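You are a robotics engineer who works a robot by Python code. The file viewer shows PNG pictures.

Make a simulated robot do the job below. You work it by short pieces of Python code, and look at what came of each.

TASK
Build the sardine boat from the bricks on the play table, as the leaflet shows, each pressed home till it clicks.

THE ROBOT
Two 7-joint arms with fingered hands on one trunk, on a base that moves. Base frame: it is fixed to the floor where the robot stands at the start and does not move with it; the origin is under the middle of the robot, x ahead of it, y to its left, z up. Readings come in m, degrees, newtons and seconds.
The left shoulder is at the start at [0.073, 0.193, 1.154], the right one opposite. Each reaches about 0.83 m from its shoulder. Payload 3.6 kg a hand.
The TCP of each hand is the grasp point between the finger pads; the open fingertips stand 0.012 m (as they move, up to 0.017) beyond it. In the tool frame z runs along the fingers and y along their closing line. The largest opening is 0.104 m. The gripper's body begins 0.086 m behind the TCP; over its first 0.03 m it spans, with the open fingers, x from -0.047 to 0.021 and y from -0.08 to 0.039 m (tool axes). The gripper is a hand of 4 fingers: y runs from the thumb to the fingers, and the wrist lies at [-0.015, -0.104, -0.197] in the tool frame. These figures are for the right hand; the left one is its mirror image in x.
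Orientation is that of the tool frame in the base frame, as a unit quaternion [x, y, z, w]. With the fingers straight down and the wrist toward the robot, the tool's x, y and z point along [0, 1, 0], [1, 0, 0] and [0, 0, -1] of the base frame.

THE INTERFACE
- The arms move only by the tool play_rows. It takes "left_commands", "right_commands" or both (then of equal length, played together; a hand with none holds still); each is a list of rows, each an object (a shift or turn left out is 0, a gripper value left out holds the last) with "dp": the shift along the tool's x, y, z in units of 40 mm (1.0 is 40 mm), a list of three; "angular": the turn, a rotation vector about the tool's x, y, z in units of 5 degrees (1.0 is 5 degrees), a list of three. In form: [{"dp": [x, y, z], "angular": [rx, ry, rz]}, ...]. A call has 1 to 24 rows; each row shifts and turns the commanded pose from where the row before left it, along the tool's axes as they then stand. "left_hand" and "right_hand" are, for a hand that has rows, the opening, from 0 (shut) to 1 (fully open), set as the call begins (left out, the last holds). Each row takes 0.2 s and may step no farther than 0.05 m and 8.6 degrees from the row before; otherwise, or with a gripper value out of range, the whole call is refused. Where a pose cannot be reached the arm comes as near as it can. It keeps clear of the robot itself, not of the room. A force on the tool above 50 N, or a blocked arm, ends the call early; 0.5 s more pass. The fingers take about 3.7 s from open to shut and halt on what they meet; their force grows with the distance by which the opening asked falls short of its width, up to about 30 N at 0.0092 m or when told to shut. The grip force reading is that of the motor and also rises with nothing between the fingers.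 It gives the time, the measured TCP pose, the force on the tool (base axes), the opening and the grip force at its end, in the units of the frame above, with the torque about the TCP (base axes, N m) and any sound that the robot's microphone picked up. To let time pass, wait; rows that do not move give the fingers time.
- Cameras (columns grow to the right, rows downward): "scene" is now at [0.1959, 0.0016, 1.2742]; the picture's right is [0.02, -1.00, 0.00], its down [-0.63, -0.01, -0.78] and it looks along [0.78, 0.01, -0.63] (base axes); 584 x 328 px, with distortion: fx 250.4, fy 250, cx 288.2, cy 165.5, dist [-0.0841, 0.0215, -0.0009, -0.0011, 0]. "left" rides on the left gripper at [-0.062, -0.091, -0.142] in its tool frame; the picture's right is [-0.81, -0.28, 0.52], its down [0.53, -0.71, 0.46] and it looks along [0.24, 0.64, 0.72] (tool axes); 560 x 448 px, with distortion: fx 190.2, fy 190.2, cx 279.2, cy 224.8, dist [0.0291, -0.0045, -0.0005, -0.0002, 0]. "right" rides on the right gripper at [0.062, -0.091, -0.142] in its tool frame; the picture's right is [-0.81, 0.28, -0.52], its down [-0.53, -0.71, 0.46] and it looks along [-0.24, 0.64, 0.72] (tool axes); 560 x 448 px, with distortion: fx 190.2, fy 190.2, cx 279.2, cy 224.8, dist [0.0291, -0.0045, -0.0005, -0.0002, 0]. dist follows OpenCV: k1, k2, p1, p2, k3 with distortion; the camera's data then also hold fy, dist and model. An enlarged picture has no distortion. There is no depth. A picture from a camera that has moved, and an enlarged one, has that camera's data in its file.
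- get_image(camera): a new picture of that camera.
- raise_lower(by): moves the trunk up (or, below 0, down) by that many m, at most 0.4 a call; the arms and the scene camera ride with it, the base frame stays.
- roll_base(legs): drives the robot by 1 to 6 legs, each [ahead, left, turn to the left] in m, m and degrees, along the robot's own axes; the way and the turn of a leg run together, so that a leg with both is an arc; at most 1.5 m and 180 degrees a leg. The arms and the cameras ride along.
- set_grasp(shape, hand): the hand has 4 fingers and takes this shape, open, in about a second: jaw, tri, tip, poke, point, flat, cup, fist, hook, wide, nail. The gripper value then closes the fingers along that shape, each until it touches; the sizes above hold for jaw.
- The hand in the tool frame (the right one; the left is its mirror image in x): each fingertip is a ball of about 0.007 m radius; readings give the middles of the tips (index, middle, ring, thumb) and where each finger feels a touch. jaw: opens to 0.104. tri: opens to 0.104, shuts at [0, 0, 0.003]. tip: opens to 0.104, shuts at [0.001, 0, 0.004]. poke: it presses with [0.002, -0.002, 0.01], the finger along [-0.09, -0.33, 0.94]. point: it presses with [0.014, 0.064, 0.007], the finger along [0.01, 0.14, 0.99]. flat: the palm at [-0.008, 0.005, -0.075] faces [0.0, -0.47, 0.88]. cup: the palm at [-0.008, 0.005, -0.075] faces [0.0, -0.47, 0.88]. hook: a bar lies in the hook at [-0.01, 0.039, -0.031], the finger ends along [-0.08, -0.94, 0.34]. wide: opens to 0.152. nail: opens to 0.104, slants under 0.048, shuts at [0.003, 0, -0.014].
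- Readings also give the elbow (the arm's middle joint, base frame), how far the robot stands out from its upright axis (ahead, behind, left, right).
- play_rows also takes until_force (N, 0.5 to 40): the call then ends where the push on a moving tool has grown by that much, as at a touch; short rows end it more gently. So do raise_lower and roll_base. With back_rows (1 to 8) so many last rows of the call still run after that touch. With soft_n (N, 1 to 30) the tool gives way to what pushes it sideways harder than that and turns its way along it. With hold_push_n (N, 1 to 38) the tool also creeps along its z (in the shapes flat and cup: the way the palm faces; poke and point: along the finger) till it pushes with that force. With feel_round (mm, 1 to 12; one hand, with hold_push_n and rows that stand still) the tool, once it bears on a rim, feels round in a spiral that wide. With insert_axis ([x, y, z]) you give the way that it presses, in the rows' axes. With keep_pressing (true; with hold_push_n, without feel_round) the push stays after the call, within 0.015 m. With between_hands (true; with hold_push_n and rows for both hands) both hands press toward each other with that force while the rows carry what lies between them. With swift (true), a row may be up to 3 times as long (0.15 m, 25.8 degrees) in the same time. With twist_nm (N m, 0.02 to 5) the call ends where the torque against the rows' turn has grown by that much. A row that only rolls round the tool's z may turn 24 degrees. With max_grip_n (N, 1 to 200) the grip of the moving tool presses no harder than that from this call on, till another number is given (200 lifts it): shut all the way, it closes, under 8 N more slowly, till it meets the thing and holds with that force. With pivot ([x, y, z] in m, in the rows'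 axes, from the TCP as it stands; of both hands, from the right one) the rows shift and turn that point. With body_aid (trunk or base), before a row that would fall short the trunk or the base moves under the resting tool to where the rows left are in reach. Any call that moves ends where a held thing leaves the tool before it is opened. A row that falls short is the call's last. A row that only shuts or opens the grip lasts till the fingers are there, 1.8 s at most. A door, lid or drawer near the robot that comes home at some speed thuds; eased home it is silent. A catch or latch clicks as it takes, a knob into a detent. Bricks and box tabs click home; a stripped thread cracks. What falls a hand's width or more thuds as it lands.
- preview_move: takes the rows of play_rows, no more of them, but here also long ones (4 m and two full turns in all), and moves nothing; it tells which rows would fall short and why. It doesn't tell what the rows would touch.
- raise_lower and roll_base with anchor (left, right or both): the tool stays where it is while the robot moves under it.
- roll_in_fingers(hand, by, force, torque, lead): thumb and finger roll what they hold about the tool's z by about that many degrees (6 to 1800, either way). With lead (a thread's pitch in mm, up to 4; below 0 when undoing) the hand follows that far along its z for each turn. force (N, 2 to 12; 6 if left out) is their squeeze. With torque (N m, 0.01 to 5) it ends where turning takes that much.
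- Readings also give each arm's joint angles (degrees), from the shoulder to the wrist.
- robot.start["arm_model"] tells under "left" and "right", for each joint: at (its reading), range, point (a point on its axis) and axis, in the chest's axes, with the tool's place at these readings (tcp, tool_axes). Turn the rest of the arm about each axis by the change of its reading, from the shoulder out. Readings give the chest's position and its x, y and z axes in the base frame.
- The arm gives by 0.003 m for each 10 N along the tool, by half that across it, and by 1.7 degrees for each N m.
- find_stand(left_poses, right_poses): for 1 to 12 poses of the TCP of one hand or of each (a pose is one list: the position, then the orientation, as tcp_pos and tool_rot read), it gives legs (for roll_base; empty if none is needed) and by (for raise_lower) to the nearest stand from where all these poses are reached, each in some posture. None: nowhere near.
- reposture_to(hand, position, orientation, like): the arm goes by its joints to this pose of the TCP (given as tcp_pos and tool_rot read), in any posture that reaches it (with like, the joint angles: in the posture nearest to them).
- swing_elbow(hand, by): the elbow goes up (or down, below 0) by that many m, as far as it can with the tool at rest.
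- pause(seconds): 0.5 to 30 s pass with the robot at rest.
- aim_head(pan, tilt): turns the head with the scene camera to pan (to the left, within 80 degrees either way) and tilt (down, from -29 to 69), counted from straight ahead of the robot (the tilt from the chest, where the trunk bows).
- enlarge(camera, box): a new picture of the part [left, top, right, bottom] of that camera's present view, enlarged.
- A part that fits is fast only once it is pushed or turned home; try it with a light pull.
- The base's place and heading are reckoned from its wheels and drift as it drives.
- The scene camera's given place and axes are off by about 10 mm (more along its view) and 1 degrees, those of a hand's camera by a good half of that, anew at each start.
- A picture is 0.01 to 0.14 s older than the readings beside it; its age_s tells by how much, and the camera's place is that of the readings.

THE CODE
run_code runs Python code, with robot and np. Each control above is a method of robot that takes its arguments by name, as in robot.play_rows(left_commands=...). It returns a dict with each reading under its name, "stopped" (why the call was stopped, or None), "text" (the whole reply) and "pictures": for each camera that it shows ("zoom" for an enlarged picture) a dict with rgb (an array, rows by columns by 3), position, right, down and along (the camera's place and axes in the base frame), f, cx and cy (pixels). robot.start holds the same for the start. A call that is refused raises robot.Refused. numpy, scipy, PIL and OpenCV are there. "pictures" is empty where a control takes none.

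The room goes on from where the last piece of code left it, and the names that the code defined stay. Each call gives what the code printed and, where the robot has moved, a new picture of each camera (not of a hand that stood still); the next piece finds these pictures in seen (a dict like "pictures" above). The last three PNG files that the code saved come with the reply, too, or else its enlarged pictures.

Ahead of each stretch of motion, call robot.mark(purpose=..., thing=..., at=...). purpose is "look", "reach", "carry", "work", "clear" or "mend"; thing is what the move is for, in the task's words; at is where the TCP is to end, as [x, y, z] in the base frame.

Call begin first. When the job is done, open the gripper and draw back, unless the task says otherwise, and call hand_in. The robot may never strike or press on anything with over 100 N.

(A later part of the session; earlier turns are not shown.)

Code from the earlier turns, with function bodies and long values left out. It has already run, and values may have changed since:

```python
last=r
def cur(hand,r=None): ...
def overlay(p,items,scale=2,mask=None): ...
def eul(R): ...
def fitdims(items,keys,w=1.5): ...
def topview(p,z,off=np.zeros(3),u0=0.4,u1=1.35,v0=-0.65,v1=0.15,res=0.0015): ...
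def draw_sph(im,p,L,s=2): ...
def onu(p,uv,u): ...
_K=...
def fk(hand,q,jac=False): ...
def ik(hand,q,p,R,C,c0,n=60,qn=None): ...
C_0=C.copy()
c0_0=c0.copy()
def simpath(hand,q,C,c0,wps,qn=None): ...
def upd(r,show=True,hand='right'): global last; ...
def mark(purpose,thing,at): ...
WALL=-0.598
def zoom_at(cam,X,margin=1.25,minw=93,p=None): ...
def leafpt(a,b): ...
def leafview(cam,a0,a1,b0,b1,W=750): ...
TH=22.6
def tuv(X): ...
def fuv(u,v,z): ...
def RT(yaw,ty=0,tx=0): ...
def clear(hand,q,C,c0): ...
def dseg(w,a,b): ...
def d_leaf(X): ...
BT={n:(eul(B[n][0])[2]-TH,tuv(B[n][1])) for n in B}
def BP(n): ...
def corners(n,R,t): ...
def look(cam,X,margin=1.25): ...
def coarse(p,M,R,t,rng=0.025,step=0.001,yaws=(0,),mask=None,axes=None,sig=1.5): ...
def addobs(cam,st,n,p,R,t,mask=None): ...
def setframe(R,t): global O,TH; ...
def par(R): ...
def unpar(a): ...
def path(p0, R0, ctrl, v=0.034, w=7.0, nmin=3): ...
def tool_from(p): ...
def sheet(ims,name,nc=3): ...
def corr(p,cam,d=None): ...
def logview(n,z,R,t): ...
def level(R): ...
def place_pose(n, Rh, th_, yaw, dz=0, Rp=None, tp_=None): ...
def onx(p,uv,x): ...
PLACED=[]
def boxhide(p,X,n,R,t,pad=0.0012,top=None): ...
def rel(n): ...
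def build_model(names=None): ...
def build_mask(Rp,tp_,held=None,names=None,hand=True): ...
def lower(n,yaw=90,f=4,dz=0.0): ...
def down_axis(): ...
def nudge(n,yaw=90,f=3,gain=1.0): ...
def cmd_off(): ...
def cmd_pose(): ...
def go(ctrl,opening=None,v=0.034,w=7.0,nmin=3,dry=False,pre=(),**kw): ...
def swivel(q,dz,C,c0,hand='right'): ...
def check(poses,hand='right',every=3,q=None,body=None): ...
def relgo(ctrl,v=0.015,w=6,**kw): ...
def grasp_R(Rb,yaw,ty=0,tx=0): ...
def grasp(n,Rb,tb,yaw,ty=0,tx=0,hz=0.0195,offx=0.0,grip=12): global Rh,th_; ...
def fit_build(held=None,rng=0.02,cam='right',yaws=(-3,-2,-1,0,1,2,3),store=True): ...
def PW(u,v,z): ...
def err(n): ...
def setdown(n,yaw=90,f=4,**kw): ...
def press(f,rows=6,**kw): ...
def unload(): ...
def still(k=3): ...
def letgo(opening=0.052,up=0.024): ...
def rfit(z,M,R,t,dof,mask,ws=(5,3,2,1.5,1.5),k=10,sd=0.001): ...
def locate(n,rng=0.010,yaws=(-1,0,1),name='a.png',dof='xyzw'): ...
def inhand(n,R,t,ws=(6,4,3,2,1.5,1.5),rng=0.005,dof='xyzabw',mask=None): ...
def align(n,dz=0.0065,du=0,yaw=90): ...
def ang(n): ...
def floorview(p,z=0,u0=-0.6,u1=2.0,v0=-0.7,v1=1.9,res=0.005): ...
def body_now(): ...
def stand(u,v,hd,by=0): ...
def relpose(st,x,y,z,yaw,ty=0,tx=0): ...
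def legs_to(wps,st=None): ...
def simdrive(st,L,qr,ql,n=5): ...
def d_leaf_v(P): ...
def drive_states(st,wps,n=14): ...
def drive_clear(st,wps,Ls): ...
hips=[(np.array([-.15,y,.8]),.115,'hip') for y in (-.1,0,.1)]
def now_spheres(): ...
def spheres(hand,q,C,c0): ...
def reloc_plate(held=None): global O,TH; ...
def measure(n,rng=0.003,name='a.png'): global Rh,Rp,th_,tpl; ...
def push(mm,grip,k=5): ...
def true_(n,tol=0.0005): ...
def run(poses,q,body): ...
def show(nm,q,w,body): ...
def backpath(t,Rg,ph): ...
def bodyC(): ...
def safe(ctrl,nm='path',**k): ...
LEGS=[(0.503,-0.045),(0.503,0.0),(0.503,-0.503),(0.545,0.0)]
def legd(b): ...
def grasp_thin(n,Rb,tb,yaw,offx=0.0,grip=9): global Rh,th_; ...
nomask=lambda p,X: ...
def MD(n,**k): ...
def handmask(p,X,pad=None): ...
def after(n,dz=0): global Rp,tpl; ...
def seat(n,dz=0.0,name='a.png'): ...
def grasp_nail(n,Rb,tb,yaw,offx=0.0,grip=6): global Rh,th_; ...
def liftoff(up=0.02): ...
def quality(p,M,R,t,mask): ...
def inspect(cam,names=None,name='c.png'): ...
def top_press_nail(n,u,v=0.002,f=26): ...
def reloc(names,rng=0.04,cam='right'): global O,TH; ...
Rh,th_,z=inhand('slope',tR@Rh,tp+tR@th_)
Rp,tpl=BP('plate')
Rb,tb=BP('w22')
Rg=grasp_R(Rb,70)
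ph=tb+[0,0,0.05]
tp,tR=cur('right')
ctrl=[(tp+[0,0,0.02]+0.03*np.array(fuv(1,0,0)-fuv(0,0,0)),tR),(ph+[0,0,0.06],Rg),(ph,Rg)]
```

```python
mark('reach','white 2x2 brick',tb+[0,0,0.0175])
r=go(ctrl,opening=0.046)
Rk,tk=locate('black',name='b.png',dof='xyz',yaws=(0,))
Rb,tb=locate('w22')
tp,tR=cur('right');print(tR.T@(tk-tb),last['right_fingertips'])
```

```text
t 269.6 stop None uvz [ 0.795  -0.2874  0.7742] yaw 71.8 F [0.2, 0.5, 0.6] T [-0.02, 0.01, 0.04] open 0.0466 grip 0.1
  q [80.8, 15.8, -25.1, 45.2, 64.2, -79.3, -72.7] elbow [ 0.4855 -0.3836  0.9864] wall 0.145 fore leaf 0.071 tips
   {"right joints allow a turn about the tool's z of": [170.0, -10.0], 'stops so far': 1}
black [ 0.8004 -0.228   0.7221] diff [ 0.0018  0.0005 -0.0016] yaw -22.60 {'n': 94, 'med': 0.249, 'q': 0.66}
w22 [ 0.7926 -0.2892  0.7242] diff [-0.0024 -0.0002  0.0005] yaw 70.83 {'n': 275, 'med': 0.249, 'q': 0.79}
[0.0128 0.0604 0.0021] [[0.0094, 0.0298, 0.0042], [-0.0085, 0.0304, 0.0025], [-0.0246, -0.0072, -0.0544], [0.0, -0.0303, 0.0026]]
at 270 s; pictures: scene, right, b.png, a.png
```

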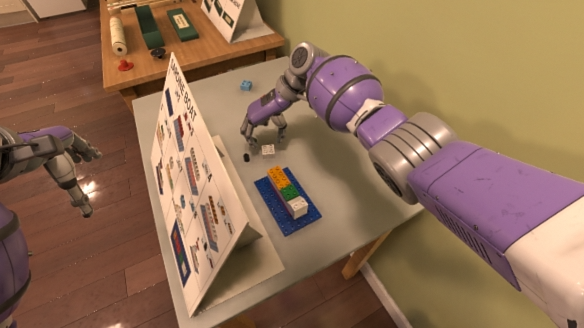

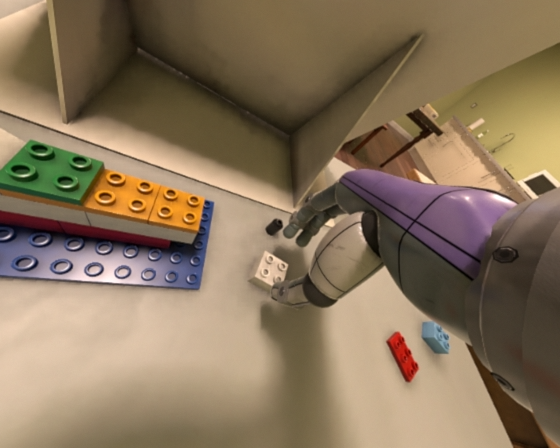

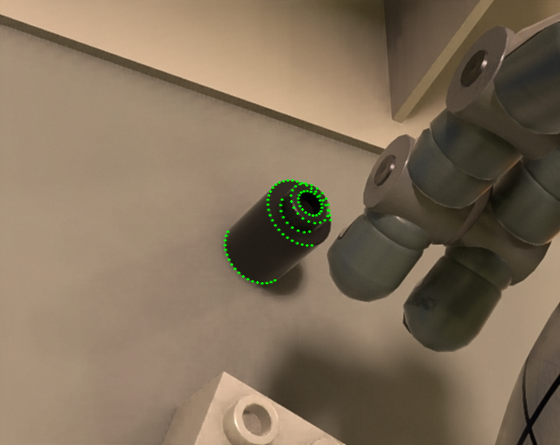

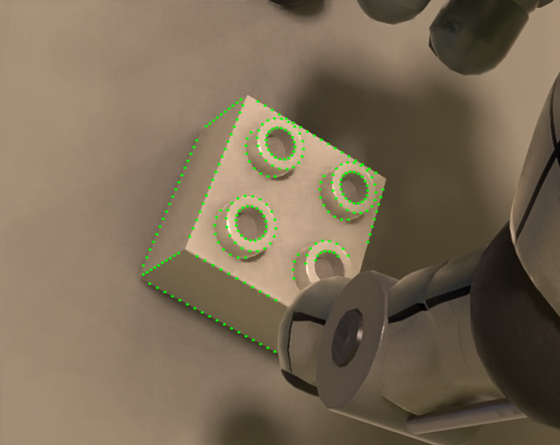

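```python
BT['black']=(BT['black'][0],np.r_[tuv(tk)[:2],BT['black'][1][2]])
grasp('w22',Rb,tb,70,hz=0.0168,grip=12)
```

```text
t 270.7 stop None uvz [ 0.7922 -0.2908  0.7415] yaw 71.6 F [-0.4, 0.6, 0.8] T [-0.01, 0.0, 0.0] open 0.0466 grip 0.0
  q [80.5, 14.3, -24.9, 38.6, 64.2, -75.7, -78.0] elbow [ 0.485  -0.3766  0.988 ] wall 0.148 fore leaf 0.068 tips
   {"right joints allow a turn about the tool's z of": [160.0, -10.0], 'stops so far': 1}
w22 in hand [ 0.0005 -0.0004  0.0187] world tilt/yaw [ 0.      0.     70.7008] {'n': 261, 'med': 0.253, 'q': 0.76}
left to go [-0.0004 -0.0004 -0.0019]
t 272.5 stop None uvz [ 0.792  -0.2918  0.7399] yaw 71.8 F [-0.4, -0.5, 0.2] T [-0.03, 0.02, 0.0] open 0.0267 grip 12.2
  q [81.1, 13.9, -24.8, 36.7, 64.4, -75.5, -78.8] elbow [ 0.4888 -0.3695  0.9847] wall 0.148 fore leaf 0.067 tips
   {'left_mean force': [0.11, 0.01, 0.16], 'right_mean force': [0.09, 0.03, 0.11], 'right_touch': [[0.0076, 0.0146, 0.0036], [-0.0095, 0.0166, 0.0036], None, [-0.0002, -0.0167, 0.0039]], "right joints allow a turn about the tool's z of": [160.0, 0.0], 'stops so far': 1}
[[0.0084, 0.0197, 0.0043], [-0.0093, 0.0209, 0.0036], [-0.0251, -0.0064, -0.0609], [-0.0004, -0.022, 0.0021]]
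w22 in hand [-0.0005 -0.0006  0.0156] world tilt/yaw [-0.471  -0.0425 72.7104] {'n': 213, 'med': 0.239, 'q': 0.79}
at 272 s; pictures: scene, right, a.png
```

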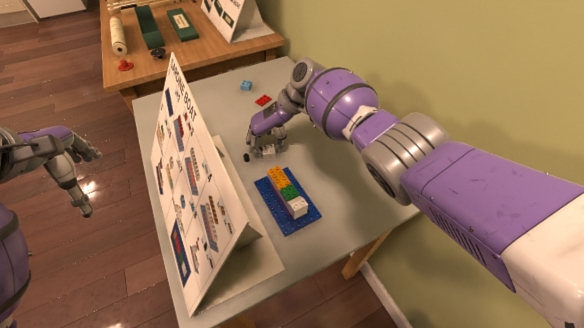

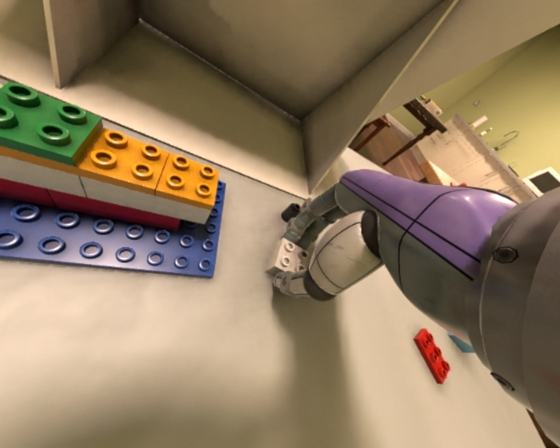

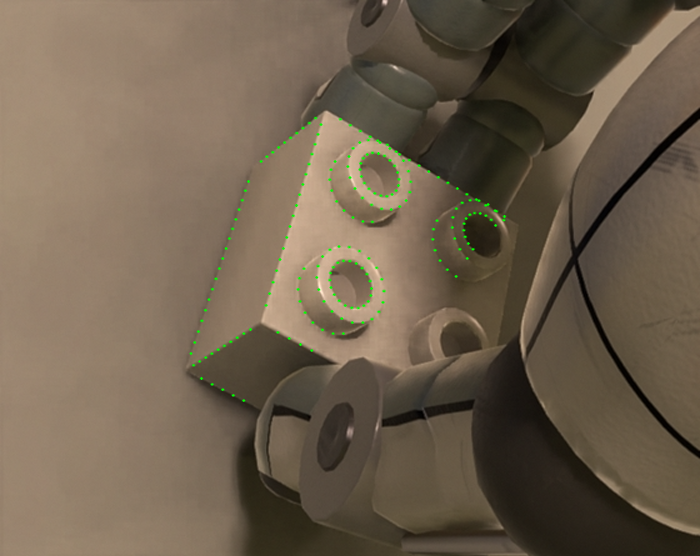

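```python
HELD=[(th_,0.025)]
tp,tR=cur('right');pc,Rcm=cmd_pose()
pe,Rt=place_pose('w22',Rh,th_,90,0.011)
ctrl=[(pc+[0,0,0.085],Rcm),(pe+[0,0,0.025],Rt),(pe,Rt)];pre=[(pc+[0,0,0.008],Rcm)]
for p,R in path(*pre[-1],ctrl): print(tuv(p+R@th_).round(3))
if safe(ctrl):
    mark('carry','white 2x2 brick',place_pose('w22',Rh,th_,90,0)[0])
    r=go(ctrl,pre=pre);measure('w22')
```

```text
[ 0.792 -0.292  0.744]
[ 0.787 -0.291  0.771]
[ 0.769 -0.288  0.798]
[ 0.738 -0.282  0.809]
[ 0.704 -0.276  0.808]
[ 0.68  -0.272  0.798]
[ 0.675 -0.271  0.786]
  path     wall 0.112 leaf 0.070 err -0.0000 minq2 15 pitch-left 18 elbow-left 61 [ 65.  26. -24.  82.  72. -96. -68.] [ 0.415 -0.428  0.939]
t 274.6 stop None uvz [ 0.6754 -0.2707  0.8014] yaw 90.9 F [-0.2, 0.5, 0.3] T [-0.02, -0.01, 0.01] open 0.0267 grip 12.0
  q [64.5, 25.6, -23.9, 82.7, 71.8, -95.6, -68.5] elbow [ 0.4124 -0.4259  0.9376] wall 0.112 elbow leaf 0.089 tips
   {'right_touch': [[0.0082, 0.0152, 0.0038], [-0.0087, 0.016, 0.0033], None, [0.0008, -0.0155, 0.0034]], "right joints allow a turn about the tool's z of": [180.0, -120.0], 'stops so far': 1}
plate moved [ 0.0017  0.0024 -0.0002] [-0.0719  0.1327 -0.0772] {'n': 2401, 'med': 0.252} q 0.71 (next best 0.49)
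w22 in hand [-0.0005 -0.0008  0.0155] world tilt/yaw [-0.7052  0.1342 91.7791] {'n': 213, 'med': 0.251, 'q': 0.8}
>> brick minus its place (mm) [-1.3593 -2.5202 11.0496] deg [-0.8376  0.0617 -0.2675]
at 275 s; pictures: scene, right, a.png
```

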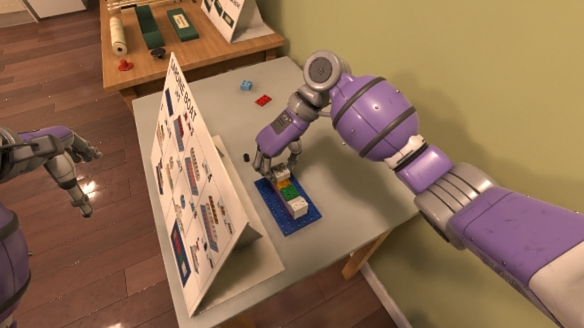

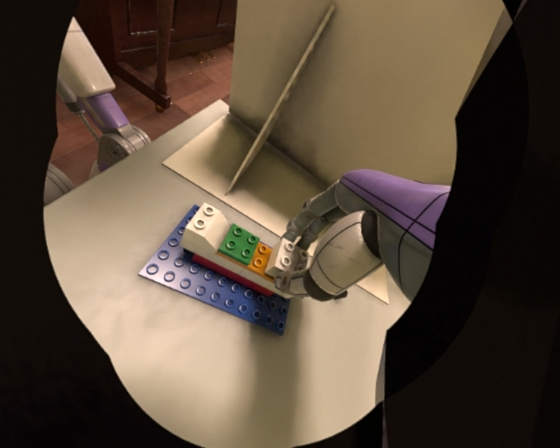

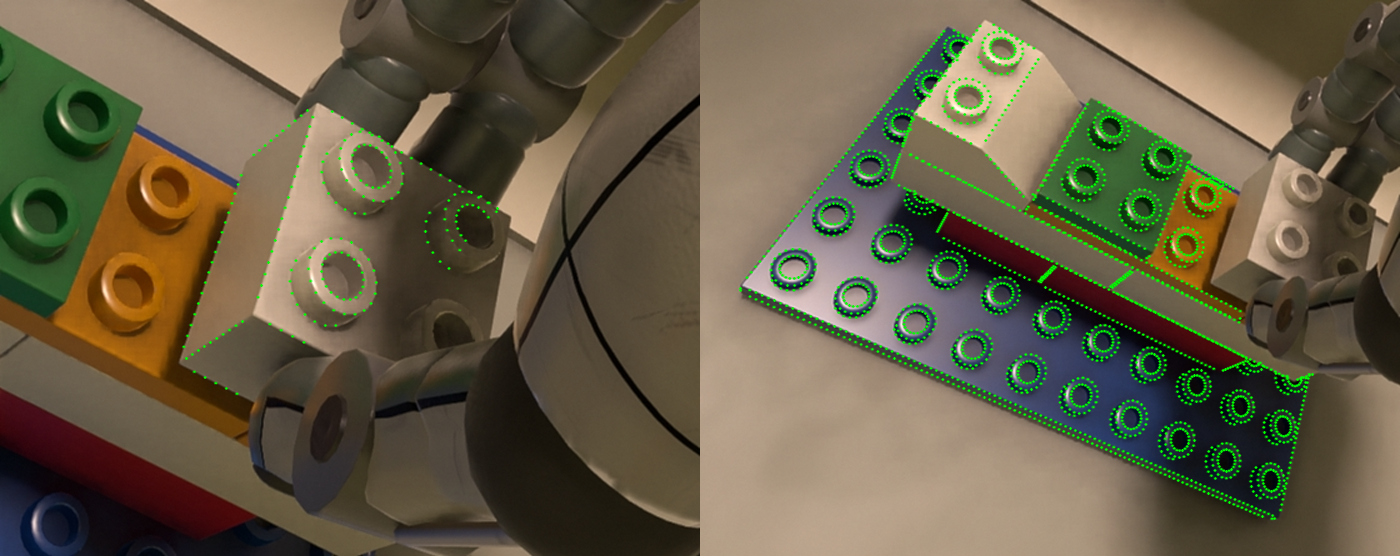

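```python
align('w22',dz=0.0065)
if np.abs(err('w22')[:2]).max()<0.0016:
    r=setdown('w22',f=4);measure('w22');print(true_('w22'),err('w22'))
```

```text
t 275.3 stop None uvz [ 0.6753 -0.2675  0.7964] yaw 91.6 F [0.0, -0.1, -0.3] T [0.0, 0.0, -0.01] open 0.0267 grip 12.0
  q [65.4, 24.7, -24.7, 80.5, 71.8, -96.1, -69.1] elbow [ 0.4192 -0.4239  0.9376] wall 0.116 elbow leaf 0.086 tips
   {'right_touch': [[0.008, 0.0144, 0.0038], [-0.008, 0.0153, 0.0033], None, [0.0002, -0.0161, 0.0033]], "right joints allow a turn about the tool's z of": [190.0, -120.0], 'stops so far': 1}
plate moved [-0.0013 -0.     -0.0013] [-0.2423  0.0588  0.1313] {'n': 2381, 'med': 0.253} q 0.70 (next best 0.48)
w22 in hand [-0.0005 -0.0008  0.0154] world tilt/yaw [ 0.2402  0.1379 92.5711] {'n': 213, 'med': 0.247, 'q': 0.79}
>> brick minus its place (mm) [-0.3155  0.3517  7.3135] deg [ 0.1798 -0.104   0.3934]
t 276.4 stop None uvz [ 0.6768 -0.2694  0.7924] yaw 91.1 F [-0.3, 1.2, 5.2] T [-0.01, 0.02, -0.05] open 0.0268 grip 12.1
  q [64.8, 24.9, -24.6, 80.7, 71.3, -95.1, -69.4] elbow [ 0.4167 -0.426   0.9378] wall 0.116 elbow leaf 0.087 tips
   {'left_mean force': [-0.06, 0.15, 0.13], 'right_mean force': [-0.25, -0.06, 1.33], 'right_touch': [[0.0083, 0.0149, 0.0038], [-0.0089, 0.0159, 0.0027], None, [-0.0002, -0.0165, 0.0038]], "right joints allow a turn about the tool's z of": [190.0, -120.0], 'stops so far': 1}
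plate moved [ 0.0009 -0.0013 -0.0004] [-0.0954  0.2245 -0.1798] {'n': 2371, 'med': 0.252} q 0.70 (next best 0.48)
w22 in hand [-0.0004 -0.0009  0.015 ] world tilt/yaw [ 0.0277  0.0731 91.848 ] {'n': 212, 'med': 0.247, 'q': 0.79}
>> brick minus its place (mm) [ 0.1065 -0.1922  3.5284] deg [-0.1965 -0.0229 -0.15  ]
True [0.0002 0.     0.0035]
at 276 s; pictures: scene, right, a.png
```

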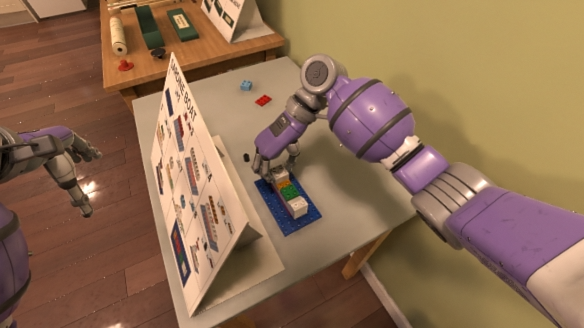

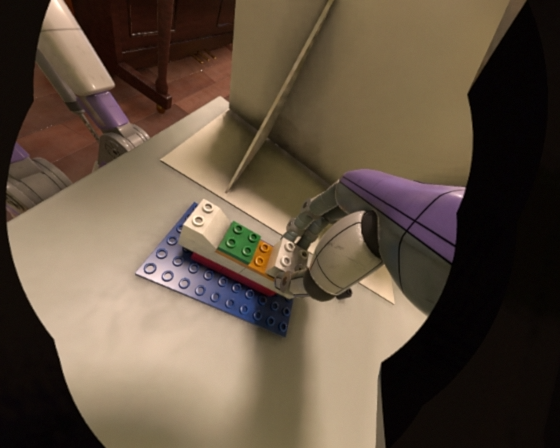

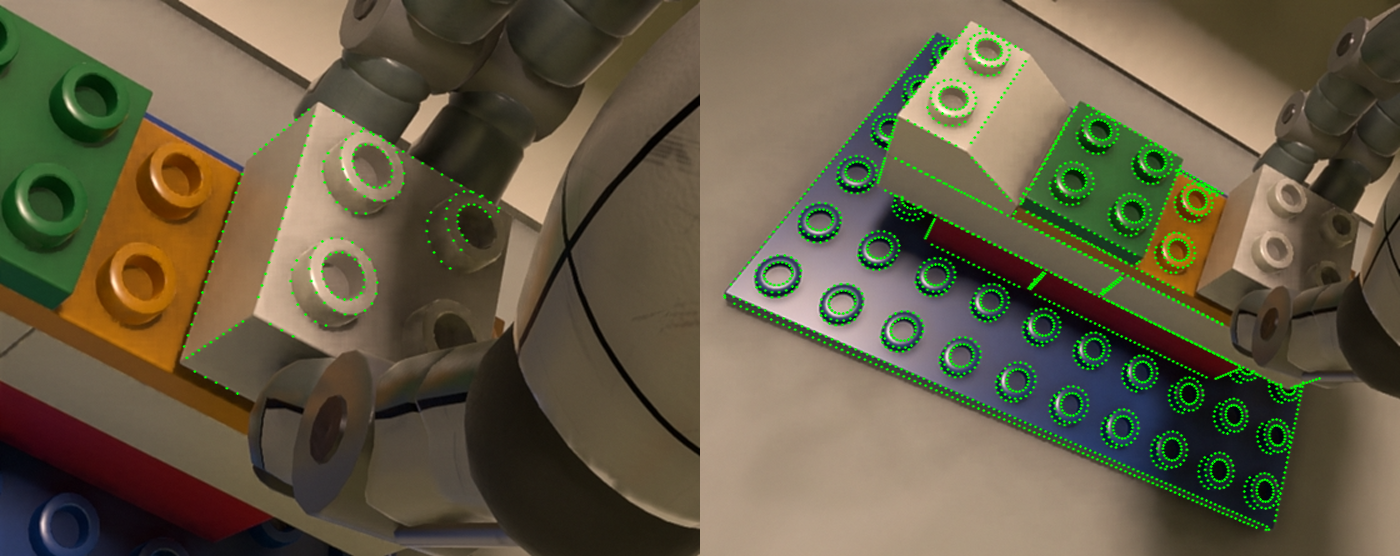

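```python
mark('work','white 2x2 brick',place_pose('w22',Rh,th_,90,0,Rp,tpl)[0])
r=press(26,7,max_grip_n=24);measure('w22',name='b.png')
if r.get('heard')=='click':
    mark('clear','white 2x2 brick',cur('right')[0]+[0,0,0.03])
    unload();r=letgo(0.052,0.03)
    HELD=[];PLACED.append('w22');after('w22')
```

```text
t 277.9 stop None uvz [ 0.6767 -0.2685  0.7874] yaw 91.1 F [-3.4, -2.3, 25.5] T [-0.03, 0.06, -0.01] open 0.0259 grip 24.0
  q [64.6, 24.6, -24.7, 79.6, 71.1, -94.2, -70.6] elbow [ 0.4179 -0.4242  0.9351] wall 0.118 elbow leaf 0.086 tips
   {'left_mean force': [0.17, 0.07, -0.16], 'right_mean force': [-1.91, -1.94, 18.69], 'right_touch': [[0.0085, 0.0145, 0.0033], [-0.008, 0.0153, 0.0017], None, [0.0008, -0.0173, 0.0039]], "right joints allow a turn about the tool's z of": [190.0, -120.0], 'heard': 'click', 'stops so far': 1}
[[0.0087, 0.0184, 0.0037], [-0.0077, 0.0192, 0.002], [-0.0251, -0.0043, -0.0654], [0.0006, -0.0215, 0.0026]]
plate moved [-0.0007  0.      0.0006] [-0.1761  0.1653 -0.0338] {'n': 2347, 'med': 0.252} q 0.71 (next best 0.48)
w22 in hand [ 0.0004 -0.0018  0.0124] world tilt/yaw [ 0.0505  0.0563 91.616 ] {'n': 211, 'med': 0.244, 'q': 0.77}
>> brick minus its place (mm) [ 0.091  -0.2002  0.2677] deg [-0.1137 -0.1208 -0.3481]
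t 278.7 stop None uvz [ 0.6763 -0.268   0.7896] yaw 91.1 F [0.2, 0.6, -0.6] T [-0.01, -0.01, -0.03] open 0.0244 grip 23.9
  q [64.3, 24.9, -24.5, 80.7, 71.3, -94.4, -70.0] elbow [ 0.4149 -0.4247  0.9353] wall 0.116 elbow leaf 0.087 tips
   {'right_touch': [[0.0079, 0.0136, 0.0042], [-0.0081, 0.0152, 0.0034], None, [0.0005, -0.017, 0.0026]], "right joints allow a turn about the tool's z of": [190.0, -120.0], 'stops so far': 1}
t 281.4 stop None uvz [ 0.676  -0.2688  0.8192] yaw 91.1 F [0.3, -0.4, 0.9] T [0.01, -0.01, -0.03] open 0.0514 grip 0.1
  q [66.1, 25.6, -23.8, 83.7, 72.6, -97.3, -66.5] elbow [ 0.4186 -0.4272  0.9409] wall 0.112 elbow leaf 0.092 tips
   {"right joints allow a turn about the tool's z of": [180.0, -120.0], 'stops so far': 1}
plate moved [-0.0001 -0.0002  0.0011] [-0.187   0.0965  0.0822] {'n': 2407, 'med': 0.253} q 0.67 (next best 0.49)
>> w22 on grid: height (mm) 0.12 slope up toward +u,+v (deg) [-0.18  0.33] {'n': 279, 'med': 0.259} q 0.73
at 281 s; pictures: scene, right, b.png, a.png
```

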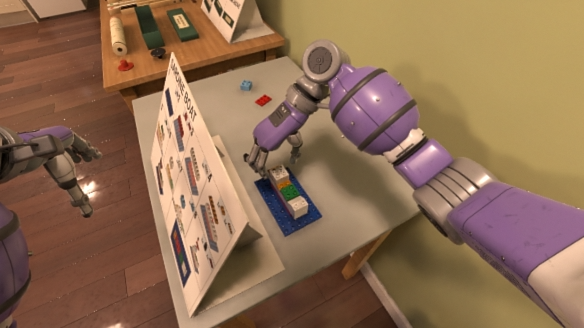

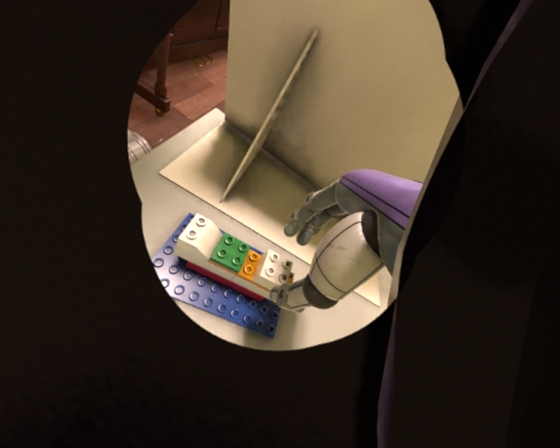

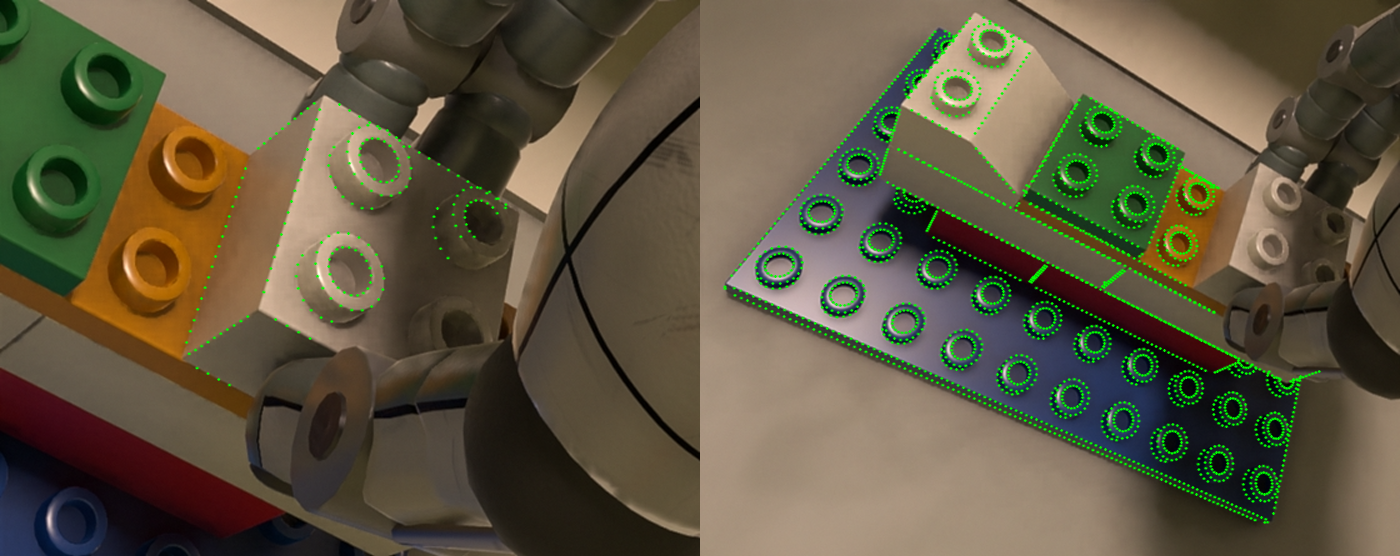

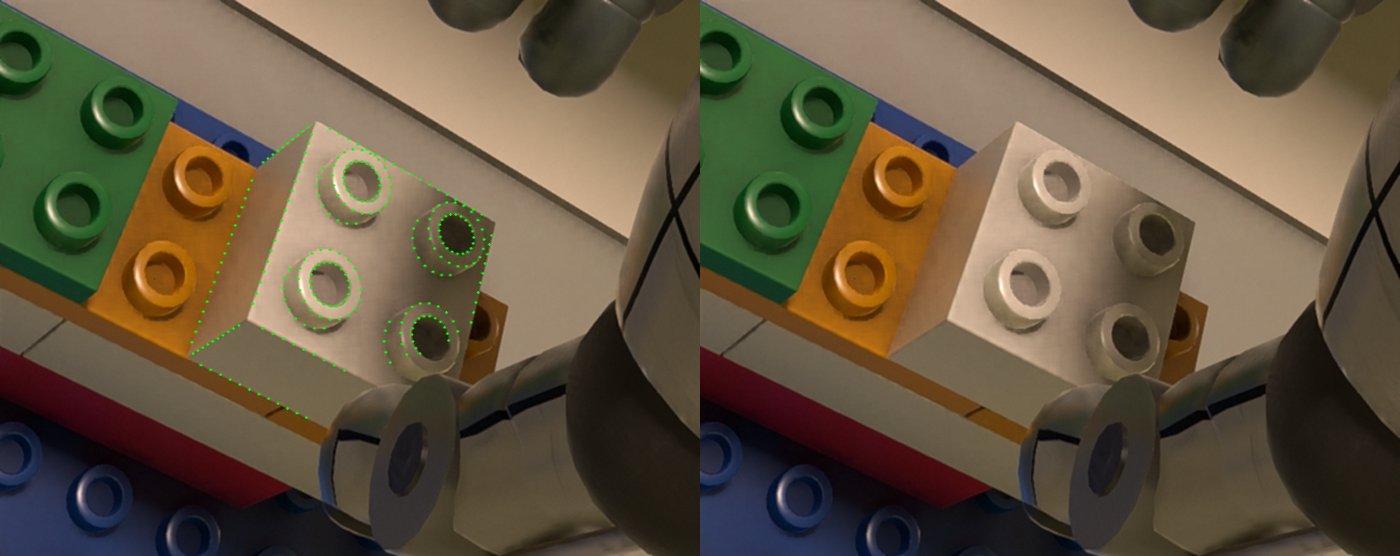

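```python
print(LEGS,C_0,c0_0)
def camgap(q):
    p,R,J=fk('right',q);c=p+R@np.array([0.062,-0.091,-0.142]);a=np.array(J[3]);b=np.array(J[5]);d=(b-a)/np.linalg.norm(b-a)
    s=(c-b)@d;return np.linalg.norm(c-b-s*d),s
for q in ([64.5, 25.6, -23.9, 82.7, 71.8, -95.6, -68.5],[66.1, 25.6, -23.8, 83.7, 72.6, -97.3, -66.5],[46.6, 34.1, -18.9, 108.1, 72.3, -90.9, -63.6],[32.5, 24.7, -2.5, 141.2, 20.6, -103.2, 19.7],[64.8, 24.9, -24.6, 80.7, 71.3, -95.1, -69.4]): print(q[5:],camgap(q))
```

```text
[(0.503, -0.045), (0.503, 0.0), (0.503, -0.503), (0.545, 0.0)] [[ 0.8731  0.      0.4875]
 [ 0.      1.      0.    ]
 [-0.4875  0.      0.8731]] [0.0553 0.0007 1.1651]
[-95.6, -68.5] (np.float64(0.04681348122827142), np.float64(-0.08345910552061292))
[-97.3, -66.5] (np.float64(0.044275826467695976), np.float64(-0.08483241286109724))
[-90.9, -63.6] (np.float64(0.05377384578539513), np.float64(-0.07915307289692831))
[-103.2, 19.7] (np.float64(0.09554999451941634), np.float64(-0.005200966136788156))
[-95.1, -69.4] (np.float64(0.04763418101742223), np.float64(-0.0829935316324877))
at 281 s; pictures: none, as the robot has not moved
```

```python
def metrics(q,body):
    C,c0=body;L=spheres('right',q,C,c0);P=tuv(np.array([c for c,_,_ in L]));rr=np.array([x for _,x,_ in L])
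    return (P[:,1]-WALL-rr).min(),(d_leaf_v(P)-rr).min(),camgap(q)[0],q[1],q[5]
def family(p,R,body,q0=(50,30,-10,90,60,-85,-40)):
    C,c0=body;q,e=ik('right',q0,p,R,C,c0,n=150);o=[]
    if e>0.002: return o
    for sg in (1,-1):
        qq=q.copy();prev=None
        for it in range(22):
            a,b,pts,ax=fk('right',qq,True);J=np.c_[np.cross(ax,a-pts),0.2*ax].T;nv=np.linalg.svd(J)[2][-1]
            nv=nv*(sg*np.sign(nv[1]) if prev is None else np.sign(nv@prev));prev=nv
            qq,e=ik('right',qq+6*nv,p,R,C,c0)
            if e>0.002: break
            o.append((qq.copy(),metrics(qq,body)))
    return o
def best(p,R,body):
    F=family(p,R,body)
    if not F: return None
    sc=lambda m:min((m[0]-0.03)/0.03,(m[1]-0.018)/0.02,(m[2]-0.047)/0.006,(m[3]-3)/8,(m[4]+113)/6)
    q,m=max(F,key=lambda a:sc(a[1]));return round(sc(m),2),np.round(q),np.round(m,3)
print(_K['right']['rg'])
for st in [(0.184,-0.087,-5,0),(0.184,-0.087,-5,0.05),(0.2,-0.16,36,0),(0.22,-0.16,40,0),(0.22,-0.16,40,0.05),(0.22,-0.2,42,0),(0.22,-0.2,55,0),(0.22,-0.24,55,0),(0.3,-0.26,42,0),(0.3,-0.26,55,0),(0.3,-0.26,55,0.08)]:
    b=stand(*st);print(st,'shoulder',tuv(b[0]@fk('right',[0]*7)[2][1]+b[1]).round(3),'legd %.3f'%legd(st))
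    for nm,p,R in [('pl90',fuv(.676,-.269,.825),RT(91)),('pl0',fuv(.676,-.269,.825),RT(1)),('red',fuv(1.008,-.367,.72),RT(22.6)),('blue',fuv(1.102,-.345,.74),RT(-42)),('blue48',fuv(1.102,-.345,.74),RT(48))]:
        print('   ',nm,best(p,R,b))
```

```text
[[ -66.  170.]
 [ -23.  147.]
 [-147.  147.]
 [   2.  144.]
 [-164.  164.]
 [-115.  115.]
 [-172.  172.]]
(0.184, -0.087, -5, 0) shoulder [ 0.24  -0.285  1.158] legd 0.322
    pl90 (np.float64(1.42), array([ 71.,  34., -37.,  85.,  83., -88., -65.]), array([  0.078,   0.092,   0.056,  34.105, -88.379]))
    pl0 (np.float64(0.57), array([ 61.,  41., -45., 118.,  26., -81.,  46.]), array([  0.056,   0.029,   0.083,  40.511, -81.388]))
    red None
    blue None
    blue48 None
(0.184, -0.087, -5, 0.05) shoulder [ 0.23  -0.284  1.208] legd 0.322
    pl90 (np.float64(2.1), array([ 70.,  31., -39.,  77.,  81., -84., -72.]), array([  0.093,   0.092,   0.062,  31.339, -84.107]))
    pl0 (np.float64(0.57), array([ 54.,  36., -41., 111.,  20., -75.,  41.]), array([  0.08 ,   0.029,   0.083,  35.537, -74.93 ]))
    red None
    blue None
    blue48 None
(0.2, -0.16, 36, 0) shoulder [ 0.372 -0.272  1.158] legd 0.324
    pl90 (np.float64(0.79), array([  5.,  40.,  37., 117.,  81., -91., -56.]), array([  0.054,   0.092,   0.055,  39.728, -91.047]))
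    pl0 (np.float64(0.57), array([  8.,  13.,  30., 144.,  11., -93.,  22.]), array([  0.149,   0.029,   0.095,  12.817, -93.322]))
    red None
    blue None
    blue48 None
(0.22, -0.16, 40, 0) shoulder [ 0.399 -0.26   1.158] legd 0.305
    pl90 (np.float64(0.89), array([ -3.,  35.,  46., 122.,  83., -91., -57.]), array([  0.057,   0.092,   0.054,  34.892, -90.977]))
    pl0 None
    red (np.float64(3.4), array([ 69.,  37.,  62.,  31.,  11., -58., -57.]), array([  0.132,   0.1  ,   0.091,  37.474, -57.614]))
    blue None
    blue48 None
(0.22, -0.16, 40, 0.05) shoulder [ 0.391 -0.267  1.208] legd 0.305
    pl90 (np.float64(1.15), array([  2.,  30.,  40., 116.,  75., -90., -64.]), array([  0.078,   0.092,   0.054,  29.538, -90.474]))
    pl0 (np.float64(0.57), array([ -6.,  14.,  27., 140.,   8., -78.,  31.]), array([  0.109,   0.029,   0.089,  13.891, -78.48 ]))
    red None
    blue None
    blue48 None
(0.22, -0.2, 42, 0) shoulder [ 0.402 -0.294  1.158] legd 0.323
    pl90 (np.float64(0.45), array([  1.,  32.,  43., 125.,  78., -93., -52.]), array([  0.044,   0.092,   0.055,  32.057, -92.663]))
    pl0 None
    red (np.float64(3.4), array([ 70.,  31.,  69.,  41.,   2., -61., -57.]), array([  0.132,   0.1  ,   0.09 ,  30.903, -60.911]))
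    blue None
    blue48 None
(0.22, -0.2, 55, 0) shoulder [ 0.419 -0.25   1.158] legd 0.323
    pl90 (np.float64(0.78), array([-16.,  24.,  61., 125.,  85., -89., -58.]), array([  0.053,   0.092,   0.057,  23.792, -88.553]))
    pl0 None
    red (np.float64(3.4), array([ 49.,  41.,  74.,  43.,  20., -63., -53.]), array([  0.132,   0.087,   0.089,  41.316, -62.915]))
    blue None
    blue48 None
(0.22, -0.24, 55, 0) shoulder [ 0.419 -0.29   1.158] legd 0.344
    pl90 (np.float64(0.71), array([ -5.,  22.,  57., 128.,  77., -95., -53.]), array([  0.051,   0.092,   0.052,  21.79 , -94.656]))
    pl0 None
    red (np.float64(3.4), array([ 61.,  34.,  83.,  50.,   3., -65., -58.]), array([  0.132,   0.087,   0.087,  34.467, -65.403]))
    blue None
    blue48 None
(0.3, -0.26, 42, 0) shoulder [ 0.482 -0.354  1.158] legd 0.296
    pl90 (np.float64(0.31), array([   6.,   14.,   36.,  142.,   63., -103.,  -46.]), array([   0.052,    0.092,    0.049,   14.091, -102.764]))
    pl0 None
    red (np.float64(2.69), array([ 38.,  25.,  39.,  79.,  27., -67., -23.]), array([  0.114,   0.172,   0.093,  24.507, -66.947]))
    blue (np.float64(2.65), array([ 71.,  24.,  26.,  43., -31., -67.,  55.]), array([  0.169,   0.084,   0.063,  24.323, -66.625]))
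    blue48 None
(0.3, -0.26, 55, 0) shoulder [ 0.499 -0.31   1.158] legd 0.296
    pl90 (np.float64(0.54), array([ -9.,   9.,  54., 143.,  72., -96., -50.]), array([  0.046,   0.092,   0.052,   8.578, -96.131]))
    pl0 None
    red (np.float64(2.93), array([ 25.,  26.,  58.,  81.,  33., -67., -26.]), array([  0.12 ,   0.142,   0.092,  26.459, -67.332]))
    blue (np.float64(3.35), array([ 54.,  34.,  38.,  54., -20., -71.,  53.]), array([  0.197,   0.085,   0.068,  34.26 , -70.782]))
    blue48 (np.float64(3.01), array([ 54.,  56.,  27.,  22.,  64., -60., -67.]), array([  0.12 ,   0.154,   0.087,  55.762, -59.957]))
(0.3, -0.26, 55, 0.08) shoulder [ 0.49  -0.324  1.238] legd 0.296
    pl90 (np.float64(0.39), array([ -9.,   6.,  43., 132.,  62., -85., -60.]), array([  0.044,   0.092,   0.064,   6.134, -84.833]))
    pl0 None
    red (np.float64(2.94), array([ 28.,  28.,  51.,  63.,  36., -51., -30.]), array([  0.118,   0.172,   0.095,  28.002, -51.124]))
    blue None
    blue48 None
at 281 s; pictures: none, as the robot has not moved
```

```python
def sim_anchor(q,p,R,st,wps):
    w=[]
    for b in drive_states(st,wps):
        q,wi=run([(p,R)],q,stand(*b));w.append(wi)
    return q,np.min(w,0)
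def trip(P1,A,B,yb=-42,P2=None,sw=0):
    global HELD
    HELD=[];tp,tR=cur('right');st=body_now();q=last['right_joint angles']
    q,w=run(path(tp,tR,[(tp+[0,0,0.015],tR),P1]),q,bodyC());show('out',q,w,bodyC())
    q,w=sim_anchor(q,*P1,st,[A]);bA=stand(*A);show('anchor',q,w,bA)
    Rb,tb=BP('blue');Rg=grasp_R(Rb,yb);ph=tb+[0,0,0.05]
    q,w=run(path(*P1,[(ph+[0,0,0.03],Rg),(ph,Rg),(tb+[0,0,0.017],Rg)]),q,bA);show('pick',q,w,bA);print('   camgap',camgap(q)[0])
    HELD=[(np.array([0,0,0.016]),0.025)]
    q,w=run(path(tb+[0,0,0.017],Rg,[(tb+[0,0,0.09],Rg),P2]),q,bA);show('lift',q,w,bA)
    bB=stand(*B);p=bB[0]@fk('right',q)[0]+bB[1];R=bB[0]@fk('right',q)[1];print('   after ride',tuv(p),par(R)[0]-TH)
    if sw: q=swivel(q,sw,*bB)
    q,w=run(path(p,R,[(fuv(.676,-.269,.85),RT(91)),(fuv(.676,-.269,.815),RT(91))]),q,bB);show('place',q,w,bB);print('   ',np.round(metrics(q,bB),3))
    HELD=[]
    return q
for A,B in [((0.28,-0.24,50),(0.225,-0.19,50)),((0.28,-0.24,50),(0.22,-0.16,42)),((0.29,-0.25,44),(0.225,-0.17,42))]:
    print(A,B,legd(A),legd(B))
    q=trip((fuv(0.80,-0.32,0.82),RT(10)),A,B,P2=(fuv(0.95,-0.36,0.85),RT(30)))
print(drive_clear(body_now(),[(0.28,-0.24,50)],spheres('left',last['left_joint angles'],C_0,c0_0)+hips),min(legd(b) for b in drive_states(body_now(),[(0.28,-0.24,50)])))
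```

```text
(0.28, -0.24, 50) (0.225, -0.19, 50) 0.2962330163908135 0.313542660574283
  out      wall 0.109 leaf 0.094 err -0.0000 minq2 18 pitch-left 18 elbow-left 57 [ 65.  18. -17.  83.  26. -76.   1.] [ 0.427 -0.392  0.929]
  anchor   wall 0.035 leaf 0.094 err -0.0000 minq2 18 pitch-left 31 elbow-left 6 [ -6.  20.  45. 138.  26. -82.  26.] [ 0.476 -0.505  0.914]
  pick     wall 0.040 leaf 0.068 err -0.0000 minq2 22 pitch-left 27 elbow-left 8 [ 62.  41.  15.  40.  -9. -66.  60.] [ 0.731 -0.329  0.98 ]
   camgap 0.05909402478422466
  lift     wall 0.038 leaf 0.087 err -0.0000 minq2 41 pitch-left 37 elbow-left 42 [  7.  42.  53. 102.  53. -77.  -9.] [ 0.605 -0.502  0.95 ]
   after ride [ 0.895 -0.31   0.85 ] 29.998597304800384
  place    wall 0.051 leaf 0.090 err -0.0000 minq2 27 pitch-left 26 elbow-left 19 [-12.  27.  55. 125.  83. -88. -58.] [ 0.435 -0.488  0.946]
    [  0.052   0.09    0.058  26.582 -87.995]
(0.28, -0.24, 50) (0.22, -0.16, 42) 0.2962330163908135 0.3054734030975529
  out      wall 0.109 leaf 0.094 err -0.0000 minq2 18 pitch-left 18 elbow-left 57 [ 65.  18. -17.  83.  26. -76.   1.] [ 0.427 -0.392  0.929]
  anchor   wall 0.035 leaf 0.094 err -0.0000 minq2 18 pitch-left 31 elbow-left 6 [ -6.  20.  45. 138.  26. -82.  26.] [ 0.476 -0.505  0.914]
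  pick     wall 0.040 leaf 0.068 err -0.0000 minq2 22 pitch-left 27 elbow-left 8 [ 62.  41.  15.  40.  -9. -66.  60.] [ 0.731 -0.329  0.98 ]
   camgap 0.05909402478422466
  lift     wall 0.038 leaf 0.087 err -0.0000 minq2 41 pitch-left 37 elbow-left 42 [  7.  42.  53. 102.  53. -77.  -9.] [ 0.605 -0.502  0.95 ]
   after ride [ 0.8668 -0.3721  0.85  ] 21.99859730480039
  place    wall 0.054 leaf 0.090 err -0.0000 minq2 34 pitch-left 26 elbow-left 22 [ -7.  34.  48. 121.  83. -88. -59.] [ 0.433 -0.485  0.948]
    [  0.055   0.09    0.057  33.96  -88.073]
(0.29, -0.25, 44) (0.225, -0.17, 42) 0.2956247621563525 0.304809776746088
  out      wall 0.109 leaf 0.094 err -0.0000 minq2 18 pitch-left 18 elbow-left 57 [ 65.  18. -17.  83.  26. -76.   1.] [ 0.427 -0.392  0.929]
  anchor   wall 0.020 leaf 0.094 err -0.0000 minq2 18 pitch-left 29 elbow-left 5 [ -0.  24.  33. 139.  21. -85.  29.] [ 0.493 -0.52   0.904]
  pick     wall 0.025 leaf 0.068 err -0.0000 minq2 25 pitch-left 25 elbow-left 7 [ 68.  34.   9.  40. -13. -67.  62.] [ 0.733 -0.34   0.979]
   camgap 0.05748547767671059
  lift     wall 0.021 leaf 0.092 err -0.0000 minq2 35 pitch-left 35 elbow-left 40 [ 16.  43.  41. 104.  49. -78.  -5.] [ 0.614 -0.519  0.943]
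   after ride [ 0.8807 -0.303   0.85  ] 27.99869695360288
  place    wall 0.049 leaf 0.089 err -0.0000 minq2 33 pitch-left 26 elbow-left 21 [ -6.  33.  46. 123.  82. -88. -57.] [ 0.437 -0.49   0.943]
    [  0.05    0.09    0.058  33.091 -88.322]
[0.1212 0.0638 0.5532] 0.2962330163908135
at 281 s; pictures: none, as the robot has not moved
```

```python
for A,B,P1,P2 in [((0.28,-0.24,53),(0.22,-0.175,48),(fuv(0.86,-0.32,0.80),RT(-15)),(fuv(1.02,-0.36,0.82),RT(-20))),
                  ((0.28,-0.24,53),(0.22,-0.175,48),(fuv(0.86,-0.33,0.79),RT(-30)),(fuv(1.06,-0.37,0.81),RT(-25))),
                  ((0.275,-0.235,56),(0.22,-0.175,48),(fuv(0.87,-0.32,0.80),RT(-15)),(fuv(1.08,-0.35,0.80),RT(-30)))]:
    print(A,B,legd(A),legd(B));q=trip(P1,A,B,P2=P2)
```

```text
(0.28, -0.24, 53) (0.22, -0.175, 48) 0.2962330163908135 0.3114305701115419
  out      wall 0.111 leaf 0.066 err -0.0000 minq2 8 pitch-left 18 elbow-left 59 [ 74.   8. -19.  63.   4. -70.  24.] [ 0.471 -0.34   0.953]
  anchor   wall 0.081 leaf 0.066 err -0.0000 minq2 8 pitch-left 24 elbow-left 17 [  4.  23.  40. 127.   8. -91.  46.] [ 0.531 -0.459  0.895]
  pick     wall 0.085 leaf 0.063 err -0.0000 minq2 24 pitch-left 24 elbow-left 20 [ 57.  44.  19.  42.  -6. -67.  61.] [ 0.731 -0.33   0.977]
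   camgap 0.05963829776906911
  lift     wall 0.110 leaf 0.087 err -0.0000 minq2 42 pitch-left 32 elbow-left 53 [ 23.  42.  40.  91.  13. -83.  40.] [ 0.654 -0.43   0.937]
   after ride [ 0.9467 -0.359   0.82  ] -25.00135457202233
  place    wall 0.040 leaf 0.085 err -0.0000 minq2 32 pitch-left 33 elbow-left 21 [-17.  32.  53. 123.  86. -82. -59.] [ 0.436 -0.5    0.971]
    [  0.04    0.09    0.064  32.103 -82.302]
(0.28, -0.24, 53) (0.22, -0.175, 48) 0.2962330163908135 0.3114305701115419
  out      wall 0.110 leaf 0.066 err -0.0000 minq2 4 pitch-left 18 elbow-left 57 [ 74.   4. -17.  59.  -7. -73.  39.] [ 0.476 -0.323  0.955]
  anchor   wall 0.105 leaf 0.066 err -0.0000 minq2 5 pitch-left 18 elbow-left 20 [  9.  21.  38. 124.  -2. -97.  55.] [ 0.534 -0.435  0.882]
  pick     wall 0.109 leaf 0.065 err -0.0000 minq2 22 pitch-left 18 elbow-left 22 [ 57.  43.  20.  42.  -7. -67.  60.] [ 0.73  -0.328  0.976]
   camgap 0.06003698710710311
  lift     wall 0.133 leaf 0.086 err -0.0000 minq2 44 pitch-left 36 elbow-left 67 [ 33.  45.  35.  77.  10. -78.  41.] [ 0.684 -0.407  0.95 ]
   after ride [ 0.9857 -0.3725  0.81  ] -30.001266909662377
  place    wall 0.044 leaf 0.090 err -0.0000 minq2 31 pitch-left 31 elbow-left 21 [-16.  31.  53. 123.  86. -84. -59.] [ 0.435 -0.496  0.966]
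    [  0.044   0.09    0.062  31.315 -83.714]
(0.275, -0.235, 56) (0.22, -0.175, 48) 0.29678948768445285 0.3114305701115419
  out      wall 0.111 leaf 0.066 err -0.0000 minq2 7 pitch-left 18 elbow-left 60 [ 76.   7. -19.  59.   4. -68.  24.] [ 0.479 -0.337  0.963]
  anchor   wall 0.088 leaf 0.066 err -0.0000 minq2 7 pitch-left 26 elbow-left 20 [  2.  24.  45. 124.  11. -89.  45.] [ 0.533 -0.452  0.901]
  pick     wall 0.093 leaf 0.064 err -0.0000 minq2 25 pitch-left 26 elbow-left 23 [ 53.  47.  22.  41.  -4. -65.  60.] [ 0.73  -0.323  0.982]
   camgap 0.05984238594171832
  lift     wall 0.163 leaf 0.084 err -0.0000 minq2 47 pitch-left 39 elbow-left 77 [ 36.  48.  32.  67.   8. -76.  47.] [ 0.702 -0.377  0.964]
   after ride [ 1.0012 -0.4009  0.8   ] -38.001113057549695
  place    wall 0.036 leaf 0.090 err -0.0000 minq2 33 pitch-left 34 elbow-left 21 [-18.  33.  53. 123.  87. -81. -59.] [ 0.437 -0.503  0.976]
    [  0.037   0.09    0.066  32.867 -80.939]
at 281 s; pictures: none, as the robot has not moved
```

```python
HELD=[];A=(0.28,-0.24,53);P1=(fuv(0.86,-0.32,0.80),RT(-15))
tp,tR=cur('right');ctrl=[(tp+[0,0,0.02]+0.03*(fuv(1,0,0)-fuv(0,0,0)),tR),P1]
mark('reach','blue 2x2 brick',BP('blue')[1]+[0,0,0.017])
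if safe(ctrl):
    r=go(ctrl)
    if not r['stopped']:
        q,w=sim_anchor(last['right_joint angles'],*cur('right'),body_now(),[A]);show('anchor',q,w,stand(*A))
        if w[0]>0.05:
            r=upd(robot.roll_base(legs=legs_to([A]),anchor='right'));print(r['text'][:200]);print(body_now())
            r=upd(robot.aim_head(pan=-58,tilt=50))
```

```text
path     wall 0.114 leaf 0.066 err -0.0000 minq2 8 pitch-left 18 elbow-left 62 [ 74.   8. -19.  63.   5. -70.  25.] [ 0.471 -0.342  0.954]
t 285.1 stop None uvz [ 0.8599 -0.3194  0.8011] yaw -13.8 F [0.6, -0.3, 0.6] T [-0.01, 0.03, -0.02] open 0.0514 grip 0.0
  q [74.5, 10.0, -22.8, 63.2, 7.4, -69.8, 26.8] elbow [ 0.4721 -0.3521  0.9576] wall 0.189 elbow leaf 0.066 cam
   {"right joints allow a turn about the tool's z of": [50.0, -60.0], 'stops so far': 1}
  anchor   wall 0.057 leaf 0.065 err -0.0000 minq2 10 pitch-left 25 elbow-left 17 [  0.  28.  38. 127.  11. -90.  52.] [ 0.541 -0.483  0.914]
t 293.8 stop None uvz [ 0.8603 -0.2863  0.8008] yaw -11.0 F [-0.2, 0.2, 0.7] T [-0.02, -0.02, 0.01] open 0.0514 grip 0.1
  q [1.8, 27.2, 38.7, 126.7, 10.8, -90.4, 50.8] elbow [ 0.5496 -0.4598  0.9045] wall 0.080 elbow leaf 0.041 cam
   {'stops so far': 1}
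time_s: 293.8
left_tcp_pos: [0.2139, 0.4411, 0.9112]
left_tool_rot: [0.091, 0.996, 0.0, 0.0]
left_wrist_force: [-0.9, -0.1, 0.7]
left_wrist_torque: [-0.01, -0.01, 0.0]
left_opening: 0.1038
left_grip_f
(np.float64(0.27532423999806294), np.float64(-0.2424115891132474), np.float64(55.99486302147348))
t 295.2 stop None uvz [ 0.8602 -0.2862  0.8007] yaw -11.0 F [-1.0, 0.3, -0.1] T [0.02, -0.02, 0.01] open 0.0514 grip 0.1
  q [1.8, 27.2, 38.7, 126.7, 10.8, -90.4, 50.8] elbow [ 0.5496 -0.4598  0.9045] wall 0.080 elbow leaf 0.041 cam
   {'stops so far': 1}
at 295 s; pictures: scene, right, left
```

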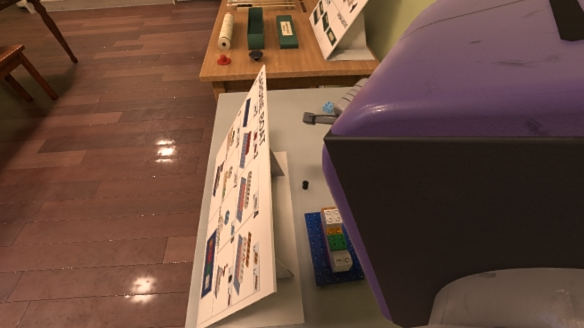

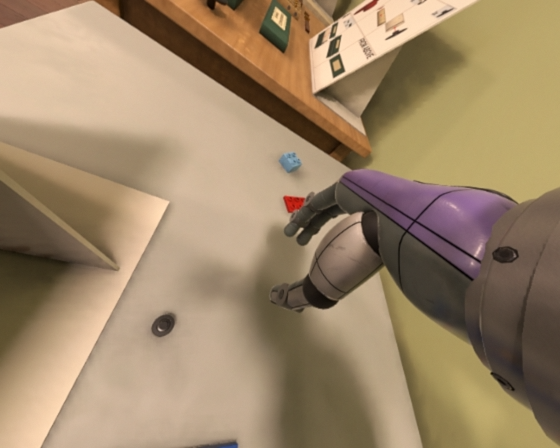

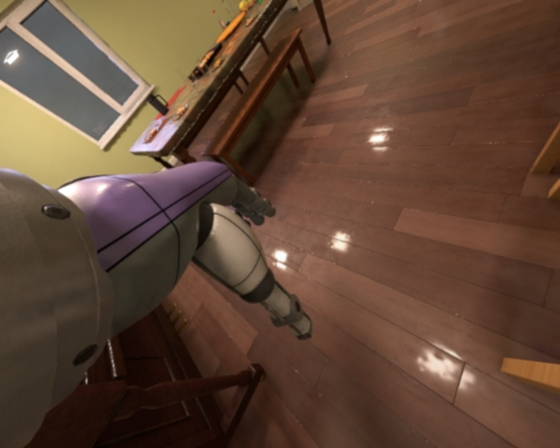

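```python
pts={}
for n in ('blue','black'):
    R,t=BP(n);z=look('right',np.vstack([corners(n,R,t+[a,b,0]) for a in(-.035,.035) for b in(-.035,.035)]),0.9)
    R,t,s=coarse(z,MD(n),R,t,rng=0.04,step=0.001,yaws=(-3,0,3) if n=='blue' else (0,),mask=handmask)
    R,t,i=rfit(z,MD(n),R,t,'xyw' if n=='blue' else 'xy',handmask,k=4);print(n,tuv(t)-BT[n][1],eul(R)[2]-TH-BT[n][0],i);pts[n]=(t,overlay(z,[(MD(n),R,t)],1))
sheet([p[1] for p in pts.values()],'a.png')
R,t,z=fit_build(cam='scene',store=False,rng=0.03)
```

```text
blue [-0.0004  0.0349  0.0005] 2.034362889789435 {'n': 330, 'med': 0.25, 'q': 0.8}
black [-0.0044  0.0217  0.0029] 0.0 {'n': 81, 'med': 0.273, 'q': 0.7}
plate moved [-0.0003  0.018  -0.004 ] [-0.2249 -0.3193  2.2367] {'n': 3374, 'med': 0.251} q 0.67 (next best 0.48)
at 295 s; pictures: a.png
```

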